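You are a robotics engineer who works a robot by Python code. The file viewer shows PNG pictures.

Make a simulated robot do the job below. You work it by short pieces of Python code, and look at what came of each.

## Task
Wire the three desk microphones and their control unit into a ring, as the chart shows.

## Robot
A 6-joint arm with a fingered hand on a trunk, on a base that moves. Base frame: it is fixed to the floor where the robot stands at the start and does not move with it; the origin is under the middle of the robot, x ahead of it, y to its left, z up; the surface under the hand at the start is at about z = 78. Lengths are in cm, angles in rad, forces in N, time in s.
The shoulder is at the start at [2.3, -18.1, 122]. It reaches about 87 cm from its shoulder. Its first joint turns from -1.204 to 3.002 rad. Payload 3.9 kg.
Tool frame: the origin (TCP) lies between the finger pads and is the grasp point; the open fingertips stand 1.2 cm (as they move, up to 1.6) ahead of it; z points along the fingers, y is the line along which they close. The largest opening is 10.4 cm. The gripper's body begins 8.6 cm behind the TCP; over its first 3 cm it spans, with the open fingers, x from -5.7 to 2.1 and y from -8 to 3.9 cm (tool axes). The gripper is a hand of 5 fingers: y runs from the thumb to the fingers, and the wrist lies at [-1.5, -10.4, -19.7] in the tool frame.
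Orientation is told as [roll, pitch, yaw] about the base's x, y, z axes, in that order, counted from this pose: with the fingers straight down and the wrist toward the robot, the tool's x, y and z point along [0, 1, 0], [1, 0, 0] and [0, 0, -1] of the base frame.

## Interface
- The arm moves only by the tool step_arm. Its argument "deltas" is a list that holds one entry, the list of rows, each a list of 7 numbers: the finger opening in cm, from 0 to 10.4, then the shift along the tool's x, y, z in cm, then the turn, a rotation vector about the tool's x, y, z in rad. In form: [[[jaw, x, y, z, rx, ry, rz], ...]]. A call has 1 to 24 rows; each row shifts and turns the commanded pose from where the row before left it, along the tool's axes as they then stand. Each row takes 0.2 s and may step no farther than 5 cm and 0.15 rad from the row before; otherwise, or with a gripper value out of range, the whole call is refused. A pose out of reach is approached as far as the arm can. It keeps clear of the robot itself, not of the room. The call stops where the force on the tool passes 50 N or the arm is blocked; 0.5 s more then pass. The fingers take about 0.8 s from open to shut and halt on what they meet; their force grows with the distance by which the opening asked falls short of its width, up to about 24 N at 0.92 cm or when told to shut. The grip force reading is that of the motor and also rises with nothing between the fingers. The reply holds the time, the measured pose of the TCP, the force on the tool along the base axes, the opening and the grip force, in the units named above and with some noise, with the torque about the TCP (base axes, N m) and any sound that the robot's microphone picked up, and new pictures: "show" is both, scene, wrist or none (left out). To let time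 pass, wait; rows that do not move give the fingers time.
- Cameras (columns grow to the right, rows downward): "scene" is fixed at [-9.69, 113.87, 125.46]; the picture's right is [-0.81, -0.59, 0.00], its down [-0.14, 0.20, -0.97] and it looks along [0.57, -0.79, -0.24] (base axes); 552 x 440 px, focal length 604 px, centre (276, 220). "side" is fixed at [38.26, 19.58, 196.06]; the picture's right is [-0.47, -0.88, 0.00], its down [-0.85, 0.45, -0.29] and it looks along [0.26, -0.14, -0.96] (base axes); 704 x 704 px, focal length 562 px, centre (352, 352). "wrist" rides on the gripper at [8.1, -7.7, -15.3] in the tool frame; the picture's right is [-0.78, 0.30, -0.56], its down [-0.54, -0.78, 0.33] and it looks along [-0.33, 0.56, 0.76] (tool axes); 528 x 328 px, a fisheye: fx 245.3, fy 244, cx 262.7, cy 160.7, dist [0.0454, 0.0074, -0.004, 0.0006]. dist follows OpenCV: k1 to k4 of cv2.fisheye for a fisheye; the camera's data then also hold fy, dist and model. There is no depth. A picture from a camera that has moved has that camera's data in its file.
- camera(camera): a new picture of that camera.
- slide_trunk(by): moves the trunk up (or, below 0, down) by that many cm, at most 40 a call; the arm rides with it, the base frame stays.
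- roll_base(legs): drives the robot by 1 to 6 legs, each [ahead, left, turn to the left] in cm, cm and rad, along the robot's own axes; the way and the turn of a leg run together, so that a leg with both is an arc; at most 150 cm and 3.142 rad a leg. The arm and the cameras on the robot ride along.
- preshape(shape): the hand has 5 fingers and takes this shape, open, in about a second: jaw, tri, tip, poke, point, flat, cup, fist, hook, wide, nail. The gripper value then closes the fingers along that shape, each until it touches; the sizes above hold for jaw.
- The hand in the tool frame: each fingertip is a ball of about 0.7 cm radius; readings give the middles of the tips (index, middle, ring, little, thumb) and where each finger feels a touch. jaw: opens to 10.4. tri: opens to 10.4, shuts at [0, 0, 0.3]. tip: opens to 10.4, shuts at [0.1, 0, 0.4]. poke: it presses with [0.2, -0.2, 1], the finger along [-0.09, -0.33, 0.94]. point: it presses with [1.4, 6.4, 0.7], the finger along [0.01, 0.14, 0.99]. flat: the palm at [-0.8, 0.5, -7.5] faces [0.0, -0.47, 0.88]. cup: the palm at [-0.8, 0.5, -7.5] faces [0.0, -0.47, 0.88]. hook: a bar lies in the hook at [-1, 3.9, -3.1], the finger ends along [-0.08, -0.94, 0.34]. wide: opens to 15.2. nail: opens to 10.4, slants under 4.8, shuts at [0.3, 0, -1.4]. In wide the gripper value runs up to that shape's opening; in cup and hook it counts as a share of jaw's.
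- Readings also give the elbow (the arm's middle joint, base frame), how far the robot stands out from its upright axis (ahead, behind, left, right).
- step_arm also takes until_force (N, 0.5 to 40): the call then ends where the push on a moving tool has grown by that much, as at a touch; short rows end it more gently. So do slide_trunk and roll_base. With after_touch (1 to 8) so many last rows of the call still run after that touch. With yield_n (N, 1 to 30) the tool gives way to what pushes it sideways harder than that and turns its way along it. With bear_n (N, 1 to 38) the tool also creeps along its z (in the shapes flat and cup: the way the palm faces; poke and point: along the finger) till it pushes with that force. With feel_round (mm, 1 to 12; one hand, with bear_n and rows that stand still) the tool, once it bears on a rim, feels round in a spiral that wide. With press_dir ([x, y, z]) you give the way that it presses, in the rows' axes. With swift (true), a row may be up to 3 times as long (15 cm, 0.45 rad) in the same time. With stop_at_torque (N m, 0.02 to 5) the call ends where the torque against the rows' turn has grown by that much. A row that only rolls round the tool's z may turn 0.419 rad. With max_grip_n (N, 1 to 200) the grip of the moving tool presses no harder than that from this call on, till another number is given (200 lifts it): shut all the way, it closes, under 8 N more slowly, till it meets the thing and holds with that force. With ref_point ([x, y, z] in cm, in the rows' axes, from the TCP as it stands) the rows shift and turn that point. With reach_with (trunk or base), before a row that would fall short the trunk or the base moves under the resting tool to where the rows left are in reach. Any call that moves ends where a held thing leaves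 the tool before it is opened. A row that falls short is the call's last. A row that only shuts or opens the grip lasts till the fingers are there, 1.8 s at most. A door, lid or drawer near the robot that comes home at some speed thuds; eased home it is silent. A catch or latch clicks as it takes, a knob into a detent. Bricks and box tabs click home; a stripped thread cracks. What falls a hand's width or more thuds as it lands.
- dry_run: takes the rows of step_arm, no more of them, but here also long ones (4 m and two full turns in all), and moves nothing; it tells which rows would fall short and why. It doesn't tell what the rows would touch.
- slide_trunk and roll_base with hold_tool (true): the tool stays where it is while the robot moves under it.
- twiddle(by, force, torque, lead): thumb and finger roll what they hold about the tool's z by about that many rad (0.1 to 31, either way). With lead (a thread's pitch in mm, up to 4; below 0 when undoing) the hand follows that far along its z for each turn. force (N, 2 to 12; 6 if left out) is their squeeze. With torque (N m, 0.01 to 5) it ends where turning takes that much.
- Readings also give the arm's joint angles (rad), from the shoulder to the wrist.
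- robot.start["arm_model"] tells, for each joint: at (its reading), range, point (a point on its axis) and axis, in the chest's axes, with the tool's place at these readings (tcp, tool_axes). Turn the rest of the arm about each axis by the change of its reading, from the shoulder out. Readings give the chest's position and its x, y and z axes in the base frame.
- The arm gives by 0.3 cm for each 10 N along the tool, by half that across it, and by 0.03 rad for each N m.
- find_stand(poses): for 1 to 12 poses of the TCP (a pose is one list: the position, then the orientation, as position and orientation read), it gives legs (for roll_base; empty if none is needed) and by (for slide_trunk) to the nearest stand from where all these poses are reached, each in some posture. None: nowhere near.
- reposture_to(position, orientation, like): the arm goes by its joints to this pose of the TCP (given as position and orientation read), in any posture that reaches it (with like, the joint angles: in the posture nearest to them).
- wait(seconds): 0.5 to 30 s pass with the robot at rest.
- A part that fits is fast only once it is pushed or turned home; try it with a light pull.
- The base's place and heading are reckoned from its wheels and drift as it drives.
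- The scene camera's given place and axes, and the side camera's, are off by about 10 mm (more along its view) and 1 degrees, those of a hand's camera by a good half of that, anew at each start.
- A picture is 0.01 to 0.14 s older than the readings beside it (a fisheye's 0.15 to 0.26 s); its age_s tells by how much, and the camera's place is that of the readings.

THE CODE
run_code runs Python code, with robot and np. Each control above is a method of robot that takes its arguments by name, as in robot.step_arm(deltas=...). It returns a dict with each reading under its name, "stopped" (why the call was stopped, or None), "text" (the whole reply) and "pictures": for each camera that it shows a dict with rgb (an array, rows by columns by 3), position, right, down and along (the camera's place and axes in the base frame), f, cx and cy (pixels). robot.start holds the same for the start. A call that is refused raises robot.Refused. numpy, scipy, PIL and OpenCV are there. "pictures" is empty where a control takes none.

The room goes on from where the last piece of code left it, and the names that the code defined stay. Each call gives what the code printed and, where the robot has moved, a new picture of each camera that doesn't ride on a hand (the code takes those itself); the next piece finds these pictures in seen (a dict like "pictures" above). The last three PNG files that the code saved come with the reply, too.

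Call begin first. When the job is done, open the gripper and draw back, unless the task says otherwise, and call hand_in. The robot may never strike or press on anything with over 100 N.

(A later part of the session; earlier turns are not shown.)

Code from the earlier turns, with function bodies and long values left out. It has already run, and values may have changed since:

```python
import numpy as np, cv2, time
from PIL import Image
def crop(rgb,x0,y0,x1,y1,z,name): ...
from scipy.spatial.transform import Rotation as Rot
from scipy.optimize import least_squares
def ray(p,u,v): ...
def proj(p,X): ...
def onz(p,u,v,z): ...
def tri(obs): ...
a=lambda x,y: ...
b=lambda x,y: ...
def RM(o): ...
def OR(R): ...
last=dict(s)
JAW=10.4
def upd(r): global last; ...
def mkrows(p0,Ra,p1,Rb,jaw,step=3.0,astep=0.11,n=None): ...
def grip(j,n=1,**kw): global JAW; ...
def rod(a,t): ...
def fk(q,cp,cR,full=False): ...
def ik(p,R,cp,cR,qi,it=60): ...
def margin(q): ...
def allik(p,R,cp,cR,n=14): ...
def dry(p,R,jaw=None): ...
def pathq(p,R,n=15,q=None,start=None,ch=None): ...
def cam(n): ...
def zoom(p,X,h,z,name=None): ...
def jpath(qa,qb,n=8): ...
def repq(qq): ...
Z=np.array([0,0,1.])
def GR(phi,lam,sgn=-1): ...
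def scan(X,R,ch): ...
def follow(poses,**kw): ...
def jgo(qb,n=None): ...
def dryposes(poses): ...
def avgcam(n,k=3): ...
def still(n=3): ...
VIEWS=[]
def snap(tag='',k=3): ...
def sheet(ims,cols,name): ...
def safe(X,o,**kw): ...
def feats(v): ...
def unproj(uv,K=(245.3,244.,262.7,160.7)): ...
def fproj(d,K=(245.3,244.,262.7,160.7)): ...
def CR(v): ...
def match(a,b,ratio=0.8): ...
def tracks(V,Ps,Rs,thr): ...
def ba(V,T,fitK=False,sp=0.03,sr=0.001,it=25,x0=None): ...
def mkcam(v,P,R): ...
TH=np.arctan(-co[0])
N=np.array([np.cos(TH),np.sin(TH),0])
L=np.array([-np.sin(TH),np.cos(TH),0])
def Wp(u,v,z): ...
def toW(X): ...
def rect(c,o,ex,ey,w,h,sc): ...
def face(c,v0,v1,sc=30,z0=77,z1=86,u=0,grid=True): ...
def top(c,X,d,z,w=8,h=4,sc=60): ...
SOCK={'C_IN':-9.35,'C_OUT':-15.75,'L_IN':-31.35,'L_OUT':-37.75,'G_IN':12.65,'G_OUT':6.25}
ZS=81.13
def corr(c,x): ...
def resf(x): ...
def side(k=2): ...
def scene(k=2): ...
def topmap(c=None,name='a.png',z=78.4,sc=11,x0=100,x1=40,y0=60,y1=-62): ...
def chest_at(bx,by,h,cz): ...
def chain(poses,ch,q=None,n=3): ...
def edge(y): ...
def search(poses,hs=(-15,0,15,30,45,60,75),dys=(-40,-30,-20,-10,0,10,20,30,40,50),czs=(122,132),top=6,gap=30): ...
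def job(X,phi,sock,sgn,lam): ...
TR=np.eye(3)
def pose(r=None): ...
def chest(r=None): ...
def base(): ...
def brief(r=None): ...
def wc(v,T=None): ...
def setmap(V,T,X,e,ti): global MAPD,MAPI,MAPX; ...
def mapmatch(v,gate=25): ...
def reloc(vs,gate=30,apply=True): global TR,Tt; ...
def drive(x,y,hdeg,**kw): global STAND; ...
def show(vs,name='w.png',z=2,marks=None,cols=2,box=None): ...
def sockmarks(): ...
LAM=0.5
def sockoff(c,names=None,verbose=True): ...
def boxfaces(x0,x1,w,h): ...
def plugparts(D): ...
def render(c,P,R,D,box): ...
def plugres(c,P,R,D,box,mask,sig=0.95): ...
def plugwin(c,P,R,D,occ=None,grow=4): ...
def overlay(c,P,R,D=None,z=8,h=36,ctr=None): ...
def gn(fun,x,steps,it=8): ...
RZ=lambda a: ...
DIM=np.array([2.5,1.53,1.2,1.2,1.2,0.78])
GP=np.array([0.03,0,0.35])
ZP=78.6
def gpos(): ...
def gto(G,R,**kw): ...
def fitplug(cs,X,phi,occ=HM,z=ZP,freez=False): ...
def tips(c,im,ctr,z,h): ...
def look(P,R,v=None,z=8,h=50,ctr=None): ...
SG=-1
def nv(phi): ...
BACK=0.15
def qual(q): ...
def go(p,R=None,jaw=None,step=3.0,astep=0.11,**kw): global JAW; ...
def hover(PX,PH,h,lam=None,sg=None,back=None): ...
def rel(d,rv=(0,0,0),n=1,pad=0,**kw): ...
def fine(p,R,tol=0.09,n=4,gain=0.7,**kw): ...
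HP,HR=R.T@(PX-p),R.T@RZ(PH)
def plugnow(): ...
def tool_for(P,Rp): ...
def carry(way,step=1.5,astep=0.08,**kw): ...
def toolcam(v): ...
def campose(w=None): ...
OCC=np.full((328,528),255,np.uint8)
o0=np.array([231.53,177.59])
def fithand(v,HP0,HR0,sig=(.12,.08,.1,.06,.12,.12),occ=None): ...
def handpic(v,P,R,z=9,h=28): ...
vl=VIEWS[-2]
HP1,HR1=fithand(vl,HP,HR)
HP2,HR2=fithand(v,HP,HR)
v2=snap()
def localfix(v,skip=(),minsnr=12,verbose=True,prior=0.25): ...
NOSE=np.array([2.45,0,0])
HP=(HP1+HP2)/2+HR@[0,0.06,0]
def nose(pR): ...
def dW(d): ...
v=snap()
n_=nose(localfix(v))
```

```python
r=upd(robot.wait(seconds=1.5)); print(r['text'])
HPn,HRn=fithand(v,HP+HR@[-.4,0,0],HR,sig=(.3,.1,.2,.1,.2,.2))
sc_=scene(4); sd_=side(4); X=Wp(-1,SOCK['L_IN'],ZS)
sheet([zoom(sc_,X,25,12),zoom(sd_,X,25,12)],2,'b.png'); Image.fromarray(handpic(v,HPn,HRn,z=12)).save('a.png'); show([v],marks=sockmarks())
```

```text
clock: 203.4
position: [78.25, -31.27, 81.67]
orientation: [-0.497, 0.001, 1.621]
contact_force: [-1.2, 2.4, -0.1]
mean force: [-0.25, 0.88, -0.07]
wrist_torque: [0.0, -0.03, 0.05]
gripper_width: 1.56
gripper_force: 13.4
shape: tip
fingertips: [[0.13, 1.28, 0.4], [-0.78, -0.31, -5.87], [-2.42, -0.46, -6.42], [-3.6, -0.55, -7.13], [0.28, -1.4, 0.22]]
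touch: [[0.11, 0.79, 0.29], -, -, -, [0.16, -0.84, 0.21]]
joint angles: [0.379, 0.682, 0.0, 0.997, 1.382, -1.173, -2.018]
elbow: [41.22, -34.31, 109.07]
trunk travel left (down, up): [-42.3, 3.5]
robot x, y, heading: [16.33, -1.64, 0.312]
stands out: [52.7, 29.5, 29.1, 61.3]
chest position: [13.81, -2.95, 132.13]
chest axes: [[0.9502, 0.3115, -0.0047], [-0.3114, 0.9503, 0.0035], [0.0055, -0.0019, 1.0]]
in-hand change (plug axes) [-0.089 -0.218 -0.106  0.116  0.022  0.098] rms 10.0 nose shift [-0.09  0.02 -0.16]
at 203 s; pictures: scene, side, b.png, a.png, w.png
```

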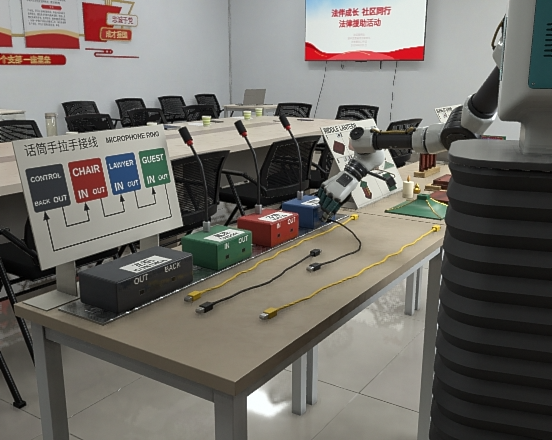

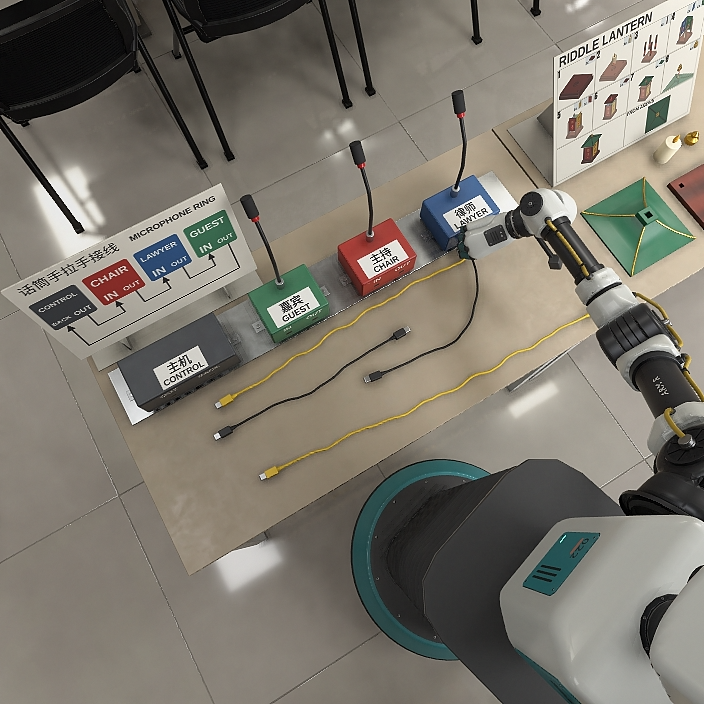

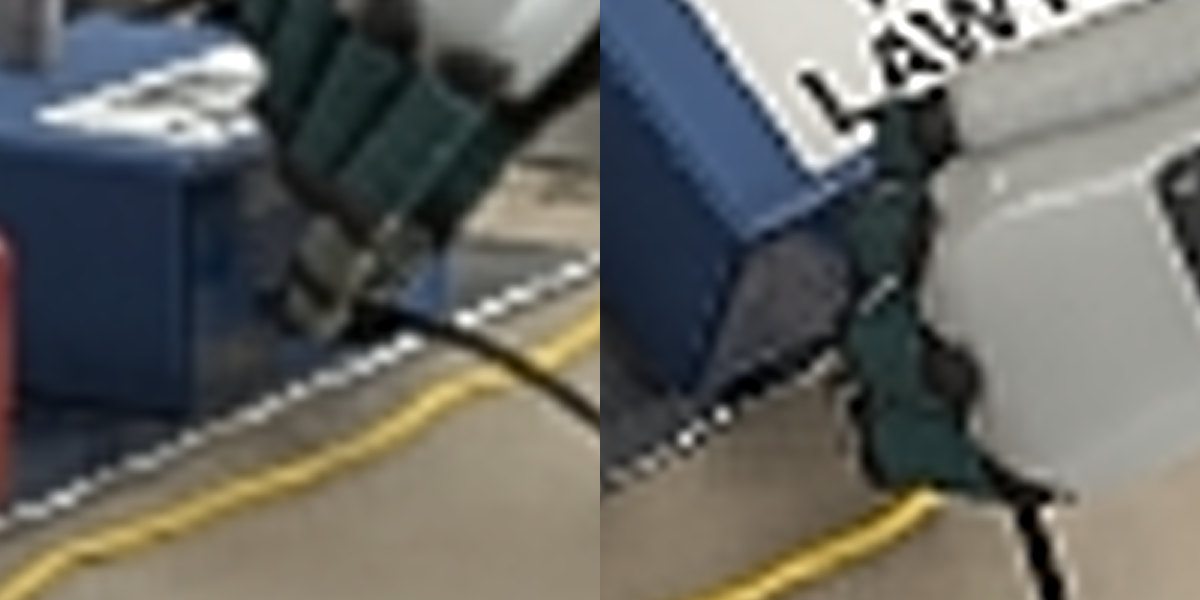

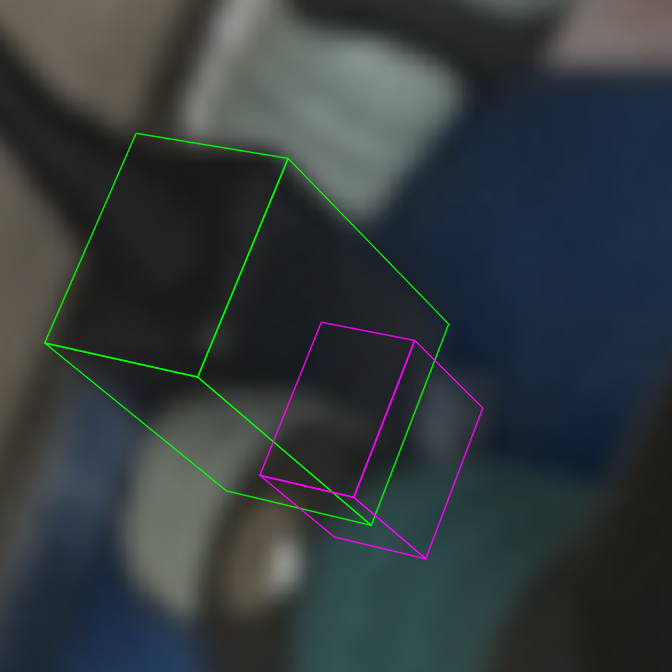

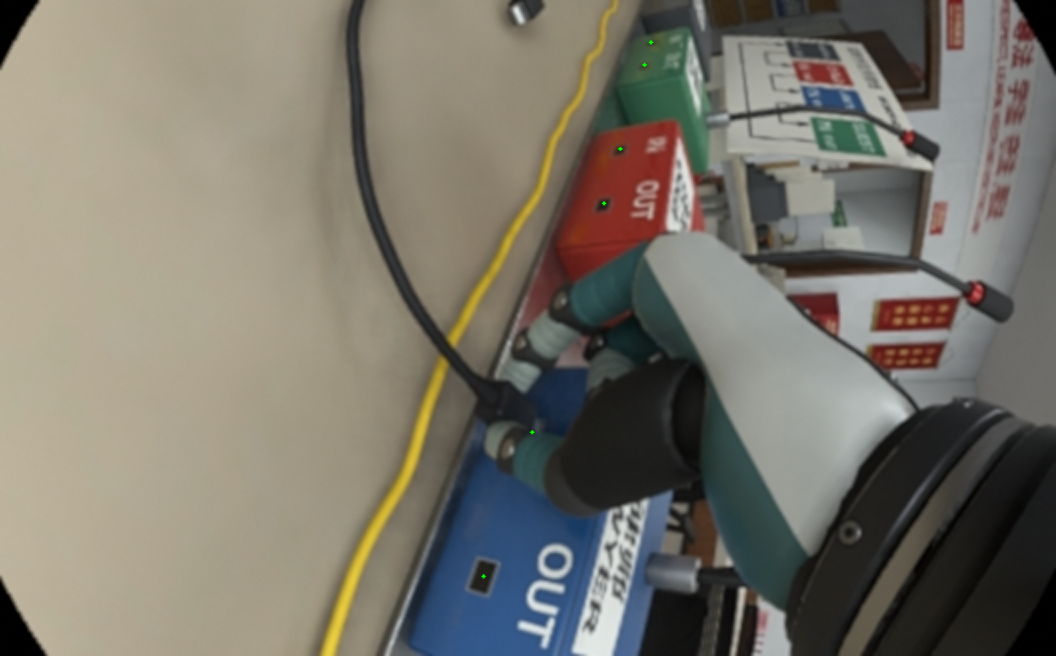

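```python
def log(tag=''):
    r=last; F=TR@np.array(r.get('mean force',r['contact_force'])); pW=toW(campose()[0]+campose()[1]@(HP+HR@NOSE))
    t=r.get('touch'); snd=[l for l in r['text'].split('\n') if 'sound' in l or 'click' in l or 'heard' in l]
    print(tag,'nose',pW.round(2),'F',np.array([F@N,F@L,F[2]]).round(1),'T',r['wrist_torque'],'g',r['gripper_force'],'w',r['gripper_width'],'tips',r['fingertips'][0],r['fingertips'][4],snd or '', 'touch',[i for i,x in enumerate(t or []) if x is not None])
    return np.array([F@N,F@L,F[2]])
v=snap(); print(nose(localfix(v))); ims=[handpic(v,HP,HR)]; log()
for i in range(6):
    rel(0.12*N,pad=3); F=log(i)
    if i%2==1: ims.append(handpic(avgcam('wrist',2),HP,HR))
    if np.linalg.norm(F)>9: break
sheet(ims,2,'a.png')
```

```text
localfix {'C_IN': [-0.4, 0.2, 25.98], 'C_OUT': [-0.31, 0.19, 32.45], 'L_OUT': [-0.08, 0.18, 21.36]} -> du,dv,dz [-0.17  0.05 -0.07] [-0.2  0.2  0.5]
[  0.451 -31.311  81.094]
 nose [  0.61 -31.36  81.16] F [-0.7  0.9 -0.6] T [-0.01, -0.03, -0.01] g 7.9 w 1.56 tips [0.37, 1.19, 0.34] [0.06, -1.44, 0.2]  touch [0, 4]
0 nose [  0.59 -31.26  81.23] F [-1.3  0.5 -0.3] T [0.01, 0.01, 0.05] g 8.0 w 1.57 tips [0.15, 1.21, 0.29] [0.06, -1.44, 0.2]  touch [0, 4]
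1 nose [  0.68 -31.26  81.23] F [-2.1 -0.1  0.1] T [-0.01, -0.05, -0.02] g 16.3 w 1.44 tips [0.38, 1.17, 0.23] [0.25, -1.45, 0.22]  touch [0, 4]
2 nose [  0.63 -31.2   81.27] F [-2.6  0.1  0.4] T [0.0, 0.04, 0.05] g 17.6 w 1.44 tips [0.1, 1.14, 0.36] [0.09, -1.45, 0.25]  touch [0, 4]
3 nose [  0.89 -31.17  81.27] F [-3.  0.  0.] T [0.02, 0.0, -0.04] g 18.5 w 1.43 tips [0.1, 1.14, 0.36] [0.11, -1.25, 0.2]  touch [0, 4]
4 nose [  0.93 -31.2   81.27] F [-3.7  0.1  0.4] T [0.0, 0.02, -0.03] g 17.6 w 1.39 tips [0.1, 1.14, 0.36] [0.12, -1.37, 0.14]  touch [0, 4]
5 nose [  0.85 -31.38  81.15] F [-4.7 -0.1 -0. ] T [0.03, 0.01, -0.03] g 18.3 w 1.38 tips [0.1, 1.14, 0.36] [0.12, -1.37, 0.14]  touch [0, 4]
at 211 s; pictures: scene, side, a.png
```

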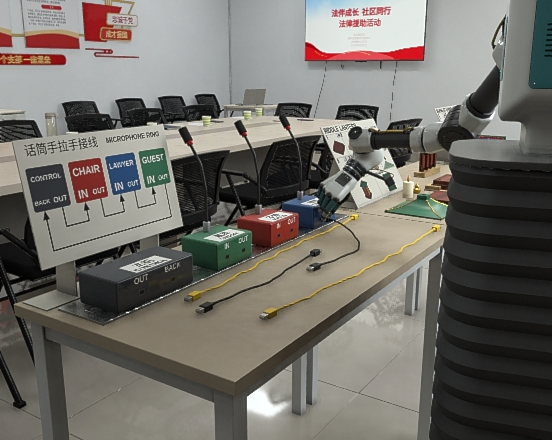

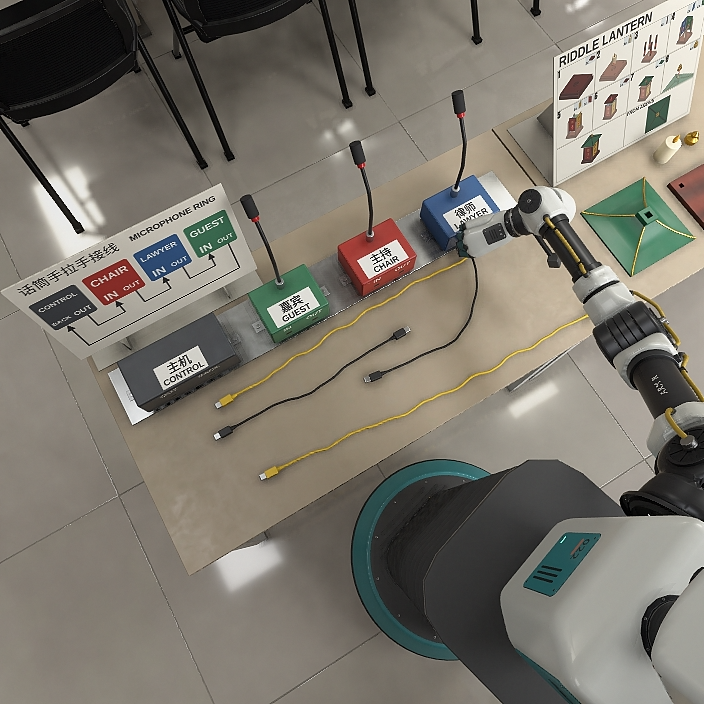

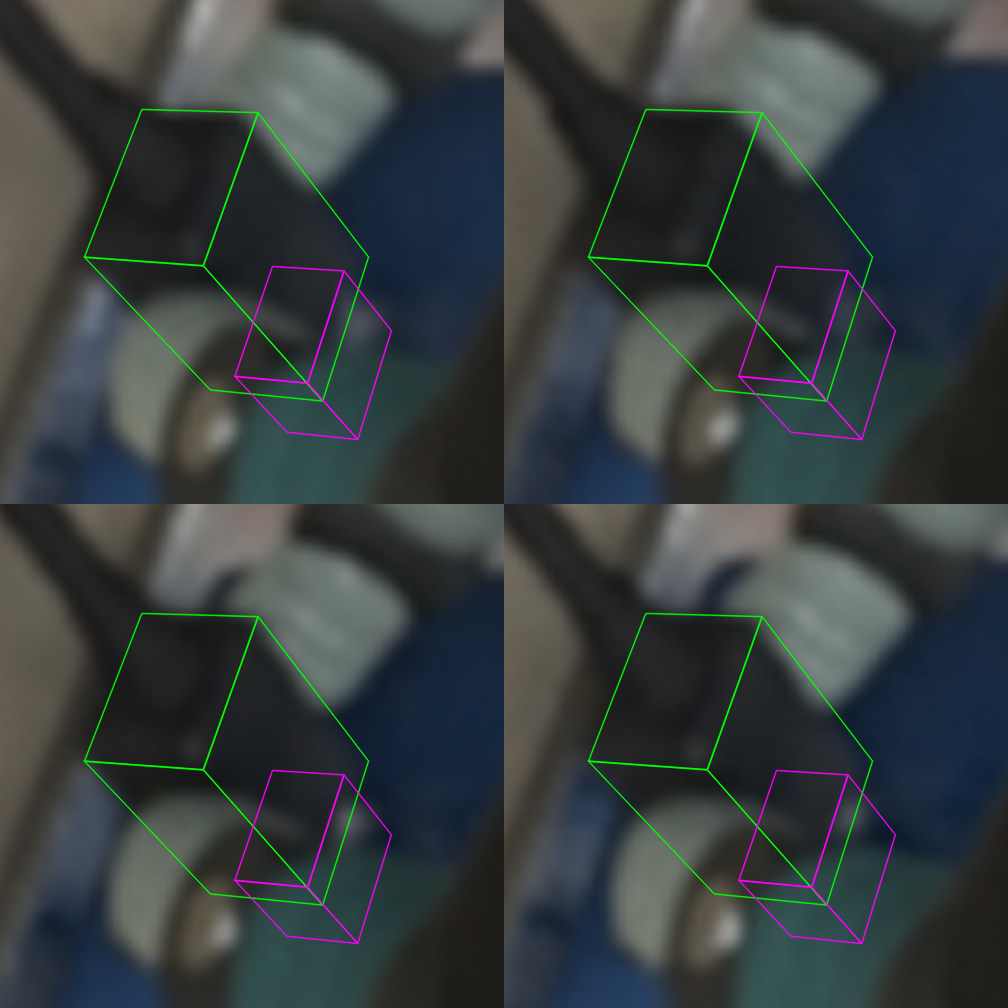

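```python
ims=[]
for i in range(10):
    rel(0.15*N,pad=3); F=log(i)
    if i%2==1: ims.append(handpic(avgcam('wrist',2),HP,HR))
    if np.linalg.norm(F)>12: break
print(last['text'])
v=snap(); print(nose(localfix(v))); ims.append(handpic(v,HP,HR)); sheet(ims,3,'a.png')
```

```text
0 nose [  0.9  -31.3   81.23] F [-7.3  0.1  0.7] T [-0.01, 0.02, -0.01] g 17.4 w 1.4 tips [0.1, 1.14, 0.36] [0.12, -1.3, 0.22]  touch [0, 4]
1 nose [  0.94 -31.28  81.24] F [-7.9 -0.   0.2] T [-0.02, 0.02, 0.0] g 18.2 w 1.42 tips [0.1, 1.14, 0.36] [0.12, -1.3, 0.22]  touch [0, 4]
2 nose [  1.1  -31.18  81.18] F [-10.3   0.5   0.8] T [0.02, 0.03, 0.01] g 18.3 w 1.42 tips [0.1, 1.14, 0.36] [0.12, -1.3, 0.22]  touch [0, 4]
3 nose [  1.5  -31.35  81.08] F [-9.3  0.6  1. ] T [-0.01, 0.04, 0.0] g 18.1 w 1.4 tips [0.1, 1.14, 0.36] [0.12, -1.3, 0.22] ['heard: snap'] touch [0, 4]
4 nose [  1.43 -31.38  81.18] F [-8.8  0.4  0.7] T [0.0, 0.04, 0.0] g 17.9 w 1.4 tips [0.1, 1.14, 0.36] [0.12, -1.3, 0.22]  touch [0, 4]
5 nose [  1.56 -31.35  81.15] F [-9.5 -0.1  0.6] T [0.0, 0.04, -0.08] g 17.9 w 1.58 tips [0.1, 1.14, 0.36] [-0.06, -1.41, 0.19]  touch [0, 4]
6 nose [  1.76 -31.3   81.18] F [-9.9 -0.4  1.7] T [0.04, 0.03, -0.1] g 18.5 w 1.57 tips [0.52, 1.13, 0.29] [0.08, -1.33, 0.18]  touch [0, 4]
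7 nose [  1.86 -31.37  81.14] F [-11.8   0.1   2.4] T [0.02, 0.06, -0.06] g 17.7 w 1.6 tips [0.52, 1.13, 0.29] [0.2, -1.44, 0.16]  touch [0, 4]
clock: 218.7
position: [79.54, -31.32, 81.84]
orientation: [-0.491, -0.001, 1.621]
contact_force: [-11.0, 0.4, 3.1]
mean force: [-11.75, -0.46, 2.41]
wrist_torque: [0.02, 0.06, -0.06]
gripper_width: 1.6
gripper_force: 17.7
shape: tip
fingertips: [[0.52, 1.13, 0.29], [-0.78, -0.31, -5.87], [-2.42, -0.46, -6.42], [-3.6, -0.55, -7.13], [0.2, -1.44, 0.16]]
touch: [[0.33, 0.68, 0.3], -, -, -, [0.18, -0.91, 0.17]]
joint angles: [0.487, 0.654, 0.0, 0.859, 1.342, -1.203, -2.075]
elbow: [43.22, -32.88, 110.25]
joints allow a turn about the tool's z of: [1.222, -0.524]
trunk travel left (down, up): [-42.3, 3.5]
robot x, y, heading: [16.33, -1.64, 0.312]
stands out: [53.9, 29.5, 29.1, 61.7]
chest position: [13.57, -2.88, 131.99]
chest axes: [[0.9503, 0.3114, -0.0027], [-0.3114, 0.9503, 0.003], [0.0036, -0.002, 1.0]]
localfix {'C_IN': [-0.51, 0.17, 25.27], 'C_OUT': [-0.4, 0.14, 32.47], 'L_OUT': [-0.09, 0.13, 21.42]} -> du,dv,dz [-0.21  0.06  0.01] [-0.4  0.1  0.7]
[  1.644 -31.305  81.145]
at 219 s; pictures: scene, side, a.png
```

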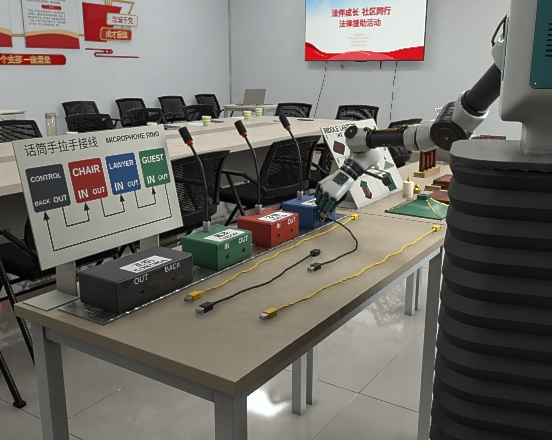

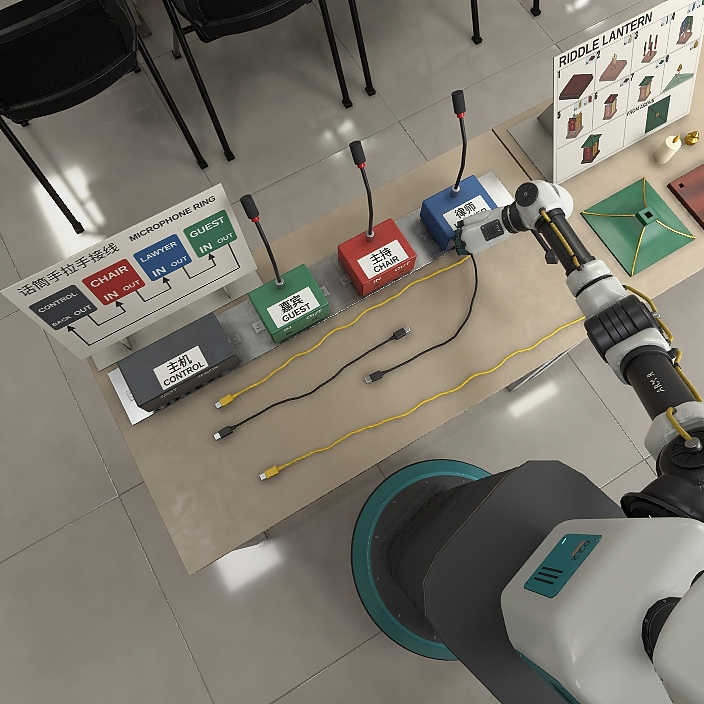

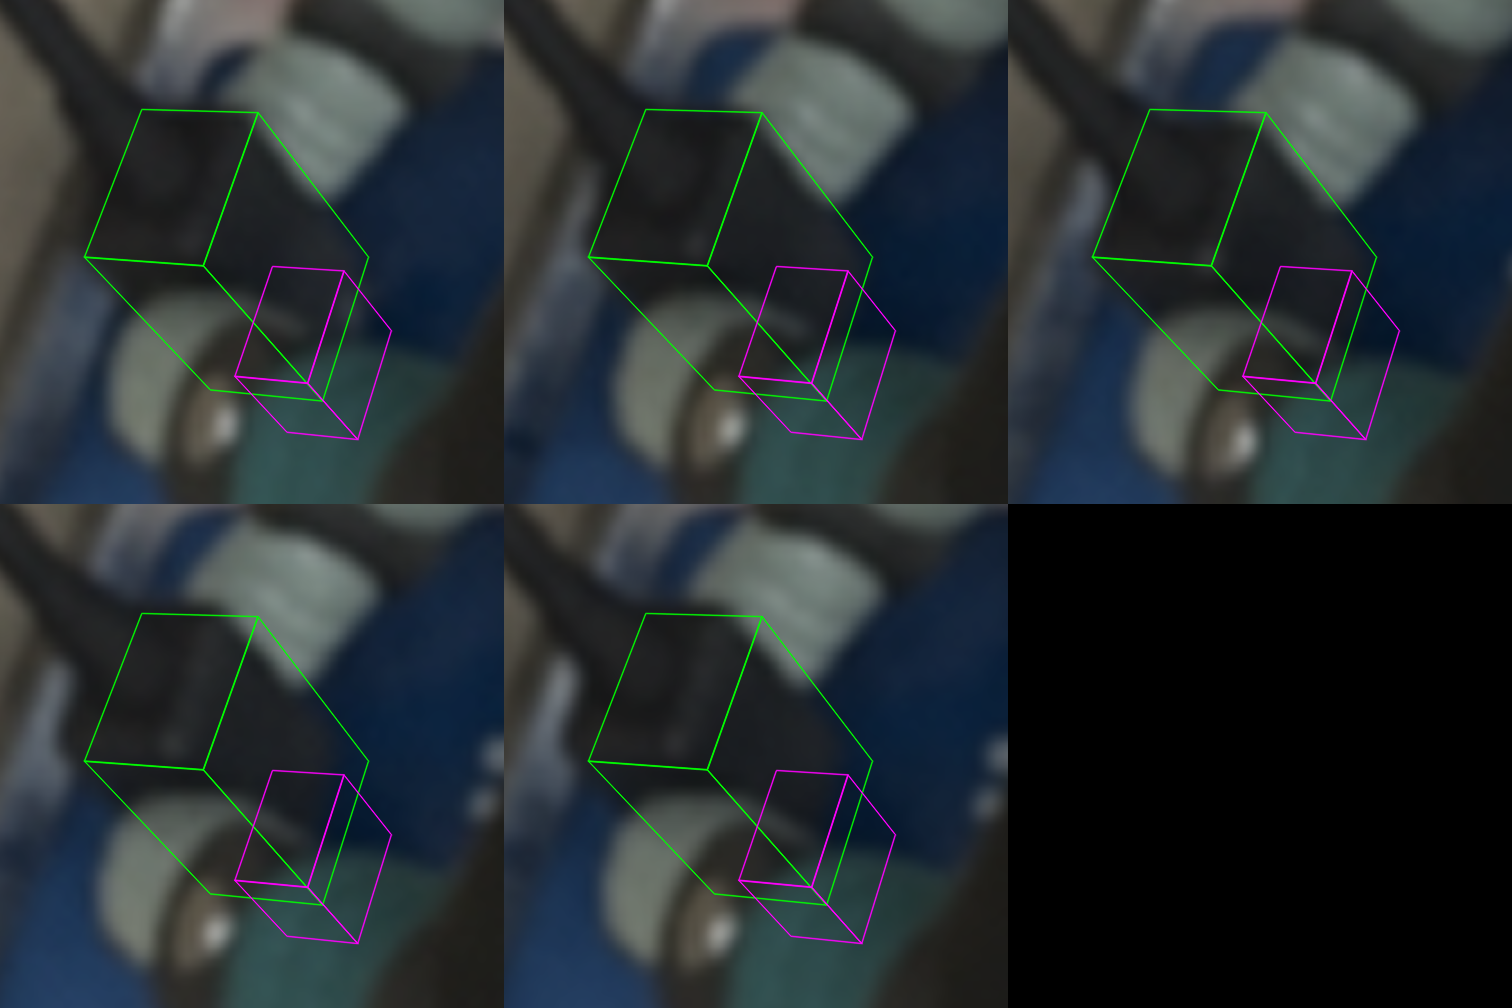

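```python
for i in range(14):
    F=np.array(last.get('mean force',last['contact_force']))@N
    rel(-(0.3 if F<-5 else 0.12)*N,pad=3); F=log(i)
    if F[0]>1.5: break
rel(0.15*N,pad=3); log('rest')
r=grip(3.2,3); log('open')
rel([0,0,3.0]-1.5*N,n=3); v=snap(); brief()
def seated(n): return Wp(-1.25,SOCK[n],ZS),RZ(TH)
def fixedcam(v):
    p,R=localfix(v,skip=DONE); tc=toolcam(v); return mkcam(v,p+R@tc['position'],R@CR(tc))
DONE=['L_IN']
c=fixedcam(v); sheet([overlay(c,*seated('L_IN'),z=9),zoom(c,seated('L_IN')[0],36,9)],2,'a.png')
```

```text
0 nose [  1.82 -31.4   81.34] F [-7.2  0.   2.2] T [-0.01, 0.02, -0.07] g 18.0 w 1.52 tips [0.52, 1.13, 0.29] [0.2, -1.44, 0.16]  touch [0, 4]
1 nose [  1.74 -31.2   81.27] F [-2.9 -0.7  1.1] T [-0.01, 0.03, -0.07] g 18.1 w 1.53 tips [0.52, 1.13, 0.29] [0.2, -1.44, 0.16]  touch [0, 4]
2 nose [  1.71 -31.2   81.28] F [-0.4 -1.2  0.6] T [0.03, -0.01, -0.06] g 18.0 w 1.53 tips [0.42, 1.17, 0.33] [0.2, -1.44, 0.16]  touch [0, 4]
3 nose [  1.67 -31.26  81.34] F [ 3.  -1.6  0.3] T [-0.04, -0.04, -0.03] g 17.7 w 1.48 tips [0.42, 1.17, 0.33] [0.2, -1.44, 0.16]  touch [0, 4]
rest nose [  1.68 -31.31  81.25] F [ 0.4  0.  -0.1] T [-0.03, 0.02, 0.01] g 7.9 w 1.46 tips [0.09, 1.18, 0.34] [0.26, -1.39, 0.19]  touch [0, 4]
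open nose [  1.62 -31.28  81.32] F [-0.3  0.1  0.1] T [0.0, 0.0, 0.01] g 0.0 w 3.42 tips [0.01, 2.28, 0.38] [0.05, -2.37, 0.29]  touch []
t 228.5 p [ 77.77 -31.5   84.94] W [ -2.74 -31.41  84.94] o [-0.501  0.002  1.621] F [-0.21, 0.03, 0.05] T [-0.01, 0.0, -0.01] w 3.42 g 0.1 stop None q [ 0.3   0.75  0.    1.17  1.42 -1.18 -1.89]
localfix {'C_IN': [-0.4, 0.26, 19.93], 'C_OUT': [-0.33, 0.23, 31.45], 'L_OUT': [-0.12, 0.24, 26.36]} -> du,dv,dz [-0.16  0.1  -0.11] [-0.1  0.3  0.3]
at 229 s; pictures: scene, side, a.png
```

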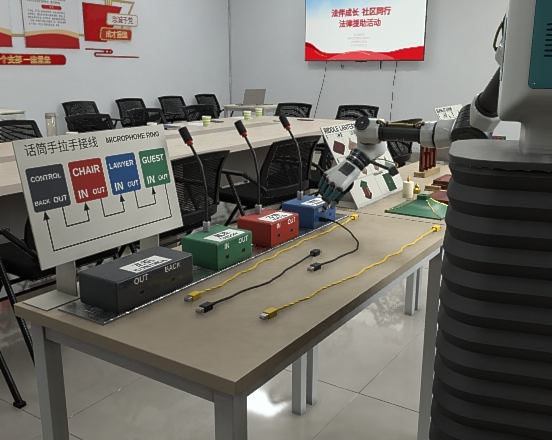

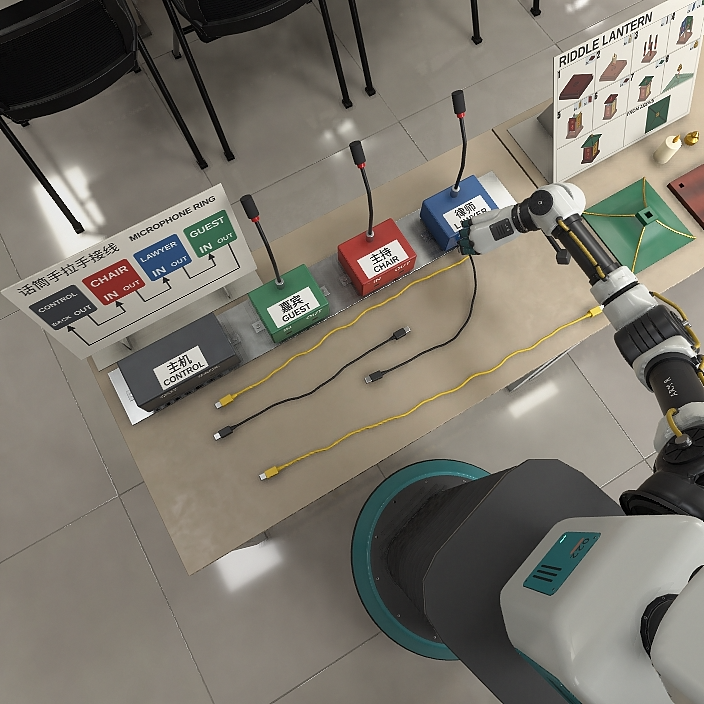

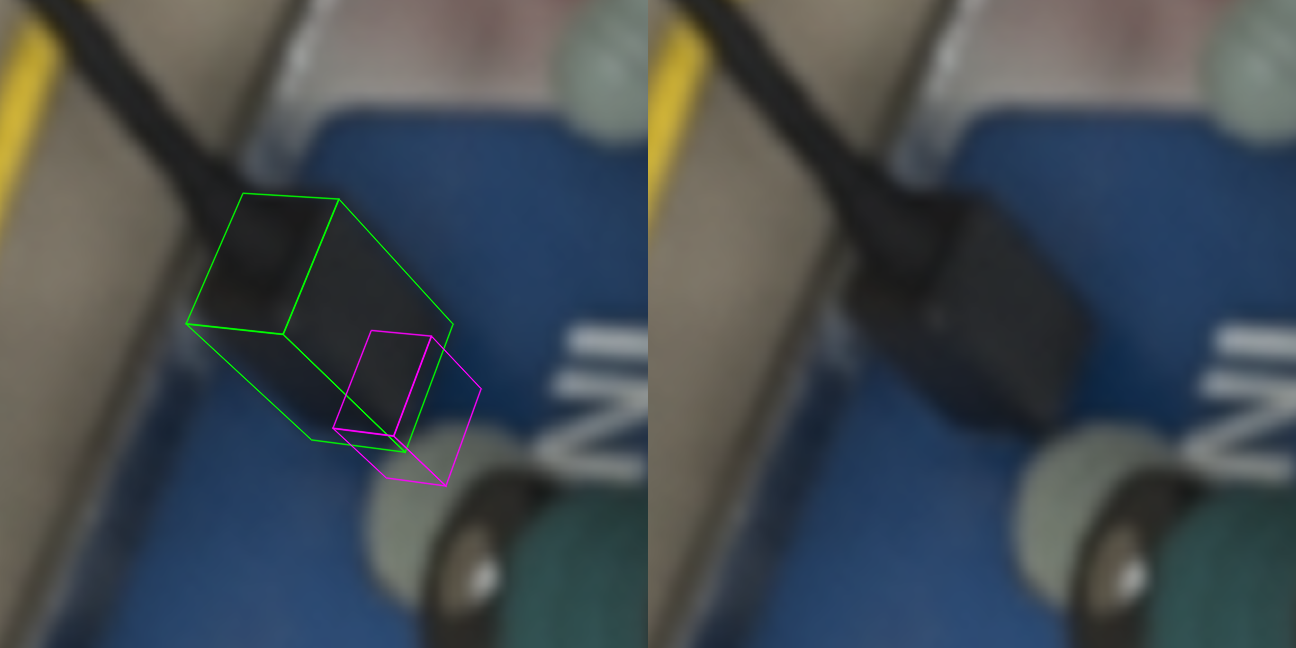

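```python
HPm=HP.copy(); HRm=HR.copy()
def avgpose():
    p1,R1=pose(); p2,R2=campose(); return (p1+p2)/2,R2
safe(Wp(-10,-33,91),GR(-0.3,0.5)); 
JA=[(np.array([78,-47.7,79.]),GR(-np.pi/2,.2)),(np.array([72,-47.,79]),GR(-np.pi/2,.2))]+job([72,-47,79],-np.pi/2,'L_OUT',-1,0.5)
_=search(JA,hs=(10,20,30),dys=(10,15,20,25,30,35),czs=(132,))
safe([64,-26,93],[0,-0.4,-0.2]); topmap();
```

```text
(0.58, 20, 17.0, -19.1, 132) [ 0.18  0.4   0.    1.23  0.02 -0.87  0.31] [ 0.3   0.53  0.    1.21  1.17 -1.1  -1.78]
(0.47, 20, 16.8, -14.1, 132) [ 0.17  0.5   0.    1.18  0.14 -0.81  0.27] [ 0.32  0.62  0.    1.11  1.3  -1.11 -1.89]
(0.46, 30, 17.2, -24.1, 132) [-0.02  0.5   0.    1.39 -0.01 -0.93  0.59] [ 0.06  0.67  0.    1.43  1.22 -0.91 -1.56]
(0.44, 30, 17.5, -29.1, 132) [ 0.04  0.38  0.    1.4  -0.12 -0.98  0.57] [ 0.11  0.54  0.    1.46  1.05 -0.95 -1.48]
(0.42, 10, 16.8, -14.1, 132) [ 0.4   0.3   0.    1.    0.04 -0.79  0.06] [ 0.59  0.39  0.    0.87  1.09 -1.21 -2.03]
(0.36, 20, 17.2, -24.1, 132) [ 0.2   0.29  0.    1.26 -0.11 -0.91  0.34] [ 0.31  0.43  0.    1.28  1.03 -1.1  -1.7 ]
at 234 s; pictures: scene, side, a.png
```

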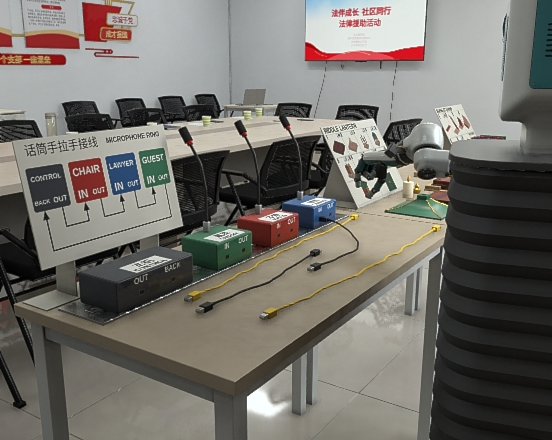

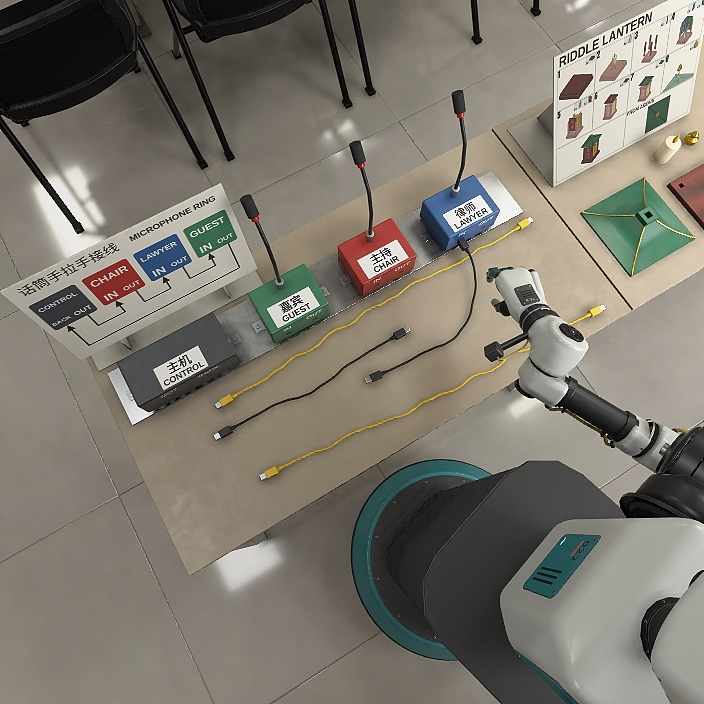

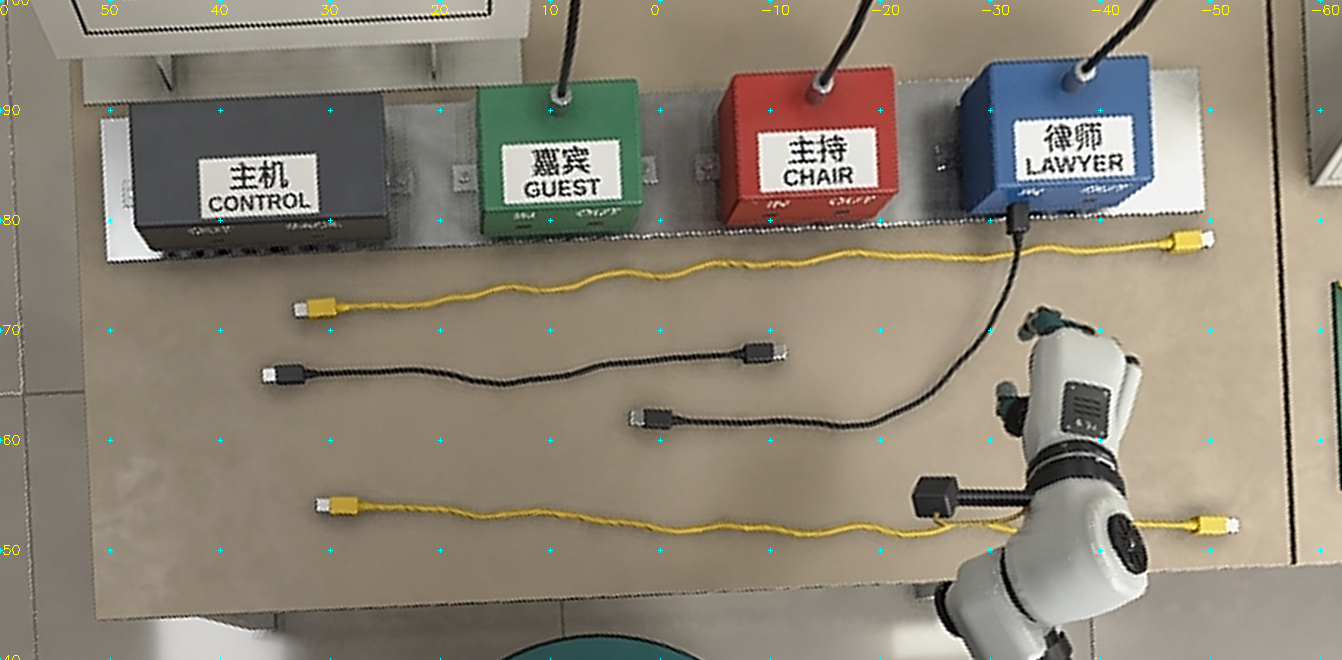

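```python
drive(17.0,-19,20)
safe([66,-38,92],[0,-0.4,-0.3]); v=snap(); reloc([v]); sockoff(wc(v),['C_IN','C_OUT','L_OUT'])
def hover(PX,PH,h,lam=None,sg=None,back=None,**kw):
    R=GR(PH,LAM if lam is None else lam,SG if sg is None else sg); G=PX-(BACK if back is None else back)*nv(PH)+[0,0,h]
    return gto(G,R,**kw)
PX,PH=np.array([78.0,-47.7,ZP]),-1.53; LAM=0.15; SG=-1
gto([73,-48,87],GR(PH,LAM)); print(hover(PX,PH,4.5)); v=snap(); brief(); PX,PH=fitplug([wc(v)],PX,PH)
Image.fromarray(look(PX,RZ(PH))).save('a.png'); show([v])
```

```text
base [ 16.664 -19.017   0.353]
t 236.4 p [ 65.16 -41.86  92.88] W [-15.83 -41.17  92.88] o [-0.001 -0.403 -0.16 ] F [-0.2, -0.1, 0.3] T [0.02, 0.03, -0.01] w 3.42 g 0.1 stop None q [-0.43  0.42  0.    2.12 -0.44 -0.91  1.  ]
reloc n [278] near [124] med 0.07 d [-0.185 -0.123 -0.074] [-0.8  0.3 -0.3]
    C_OUT dv 0.005 dz 0.017 snr 34 dist 34 cos 0.72
    L_OUT dv -0.008 dz -0.014 snr 45 dist 36 cos 0.69
True
t 241.2 p [ 78.01 -47.68  83.61] W [ -3.27 -47.58  83.61] o [-0.151 -0.001  0.038] F [-0.05, -0.14, 0.23] T [-0.01, 0.03, 0.02] w 3.42 g 0.1 stop None q [ 0.15  0.49  0.    1.43  0.16 -1.    0.29]
plug [ 77.876 -47.777  -1.509  78.6  ] rms 7.7
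at 241 s; pictures: scene, side, a.png, w.png
```

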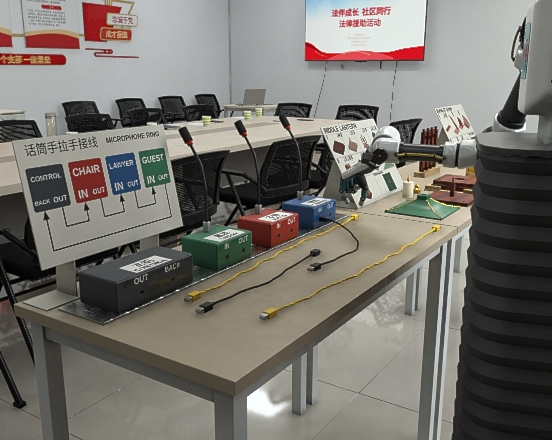

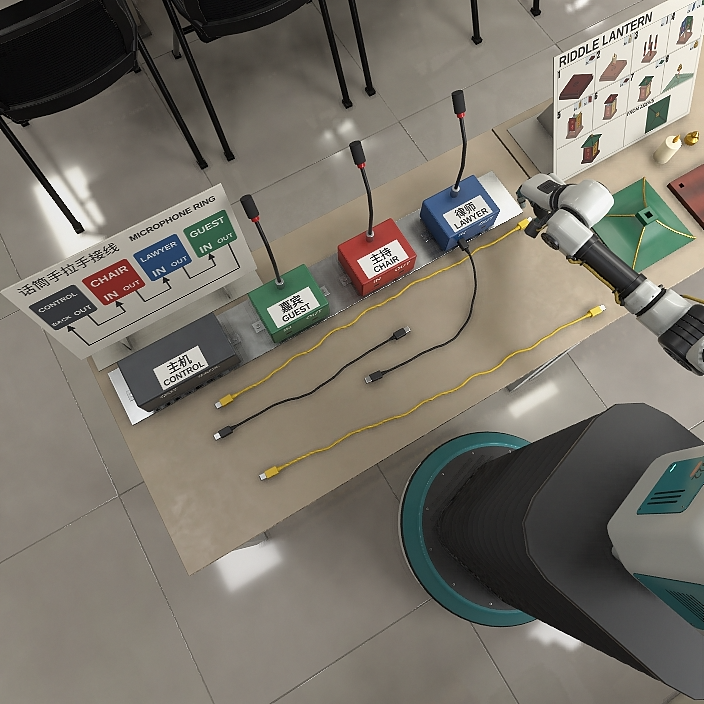

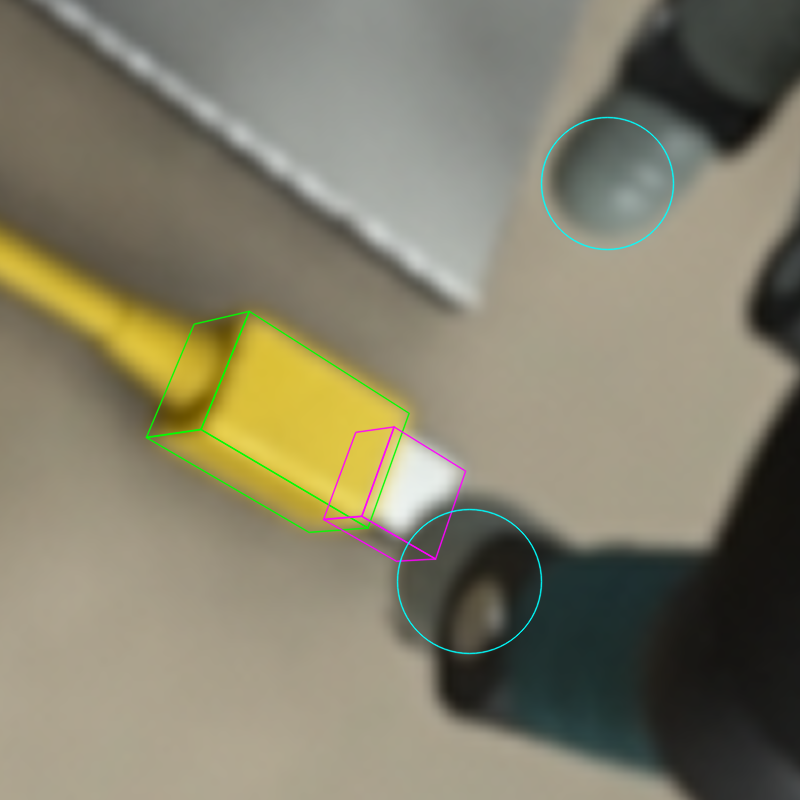

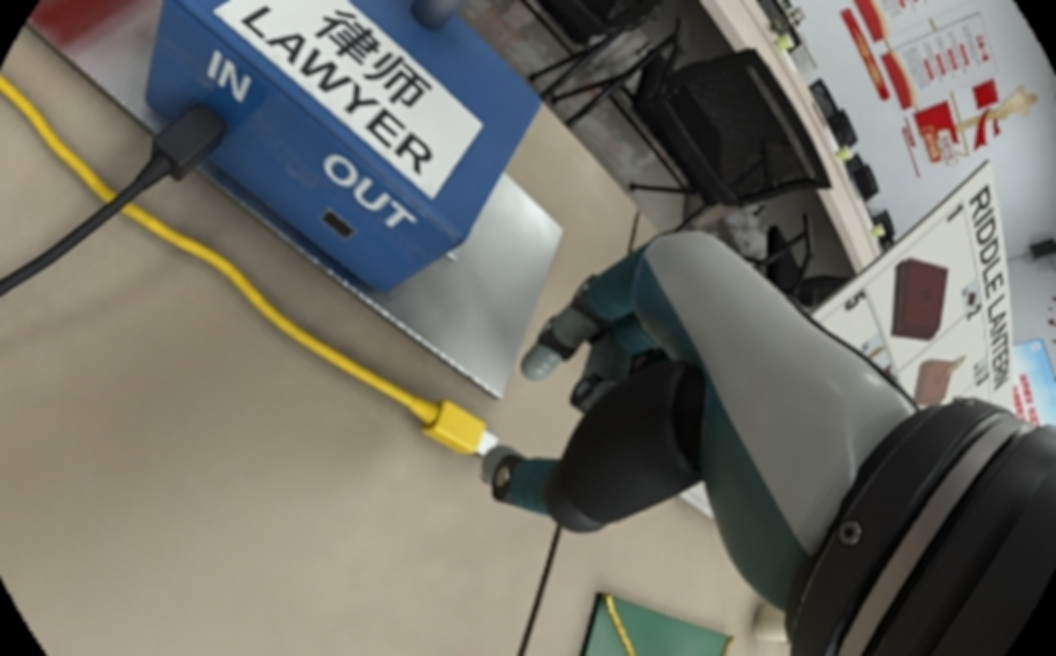

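```python
def relto(p,R,v=None,step=1.5,astep=0.08,**kw):
    p0,Ra=campose(v) if v is not None else avgpose()
    rows=mkrows(p0,Ra,np.array(p,float),R,JAW,step,astep); r=upd(robot.step_arm(deltas=[rows],**kw))
    if r['stopped']: print('STOP',r['stopped'][:60])
    return r
def pick(v,PX,PH,op=3.0,lift=2.0):
    global HP,HR,VL
    R=GR(PH,LAM,SG); G=PX-BACK*nv(PH)+[0,0,1.5]
    if abs(JAW-op)>0.05: grip(op,2)
    r=relto(G-R@GP,R,v,until_force=5)
    if r['stopped']: brief(); return False
    r=rel([0,0,-1.7],n=12,until_force=1.8); print('touch G z',(campose()[0]+R@GP).round(2),last.get('touch'),last['contact_force'])
    v1=snap(); ims=[zoom(toolcam(v1),[0,0,.4],36,7)]
    rel([0,0,-0.08]); grip(2.1,2); grip(0,3,max_grip_n=18); upd(robot.wait(seconds=1.0)); brief(); print(last['fingertips'][0],last['fingertips'][4])
    p,Rt=avgpose(); HR=R.T@RZ(PH); HP=Rt.T@(PX-p); print('HP from table',HP.round(2))
    HP=GP+HR@[BACK+0.05,0,-0.28]+[0,-0.03,0]
    rel([0,0,lift],n=4); upd(robot.wait(seconds=0.5)); VL=snap(); brief(); print('HP nominal',HP.round(2),last['fingertips'][0],last['fingertips'][4])
    ims.append(handpic(VL,HP,HR,z=7,h=36)); sheet(ims,2,'a.png'); return True
def putdown(P,phi,op=3.2):
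    carry([(np.array(P)+[0,0,1.0],phi)]); rel([0,0,-1.3],n=9,until_force=1.5); rel([0,0,0.05]); grip(op,3); rel([0,0,4],n=4); brief()
pick(v,PX,PH,op=2.5,lift=1.0)
```

```text
STOP stopped in row 10: the force on the tool changed by as much as was asked; the commanded pose now lies on the row's line, as far along as the tool got
touch G z [ 77.88 -47.46  78.96] [[0.34, 2.19, 1.32], None, None, None, None] [-0.3, 0.1, 0.6]
t 251.1 p [ 77.91 -47.59  79.18] W [ -3.36 -47.49  79.18] o [-0.15  -0.     0.058] F [0.67, 0.34, 2.38] T [-0.01, -0.04, -0.01] w 0.92 g 18.0 stop None q [ 0.16  0.44  0.    1.29  0.14 -0.87  0.25]
    {'touch': [[0.15, 0.87, 0.51], None, None, None, [0.01, -0.64, 0.38]]}
[0.1, 1.2, 0.41] [0.09, -1.18, 0.32]
HP from table [-0.11 -0.03  0.67]
t 253.7 p [ 77.8  -47.62  80.14] W [ -3.47 -47.51  80.14] o [-0.15   0.002  0.058] F [-0.36, -0.03, -0.45] T [0.04, -0.01, 0.02] w 0.92 g 18.5 stop None q [ 0.16  0.45  0.    1.32  0.15 -0.9   0.25]
    {'touch': [[0.02, 0.89, 0.36], None, None, None, [0.0, -0.68, 0.34]]}
HP nominal [-0.13 -0.03  0.66] [0.1, 1.2, 0.41] [0.09, -1.18, 0.32]
at 254 s; pictures: scene, side, a.png
```

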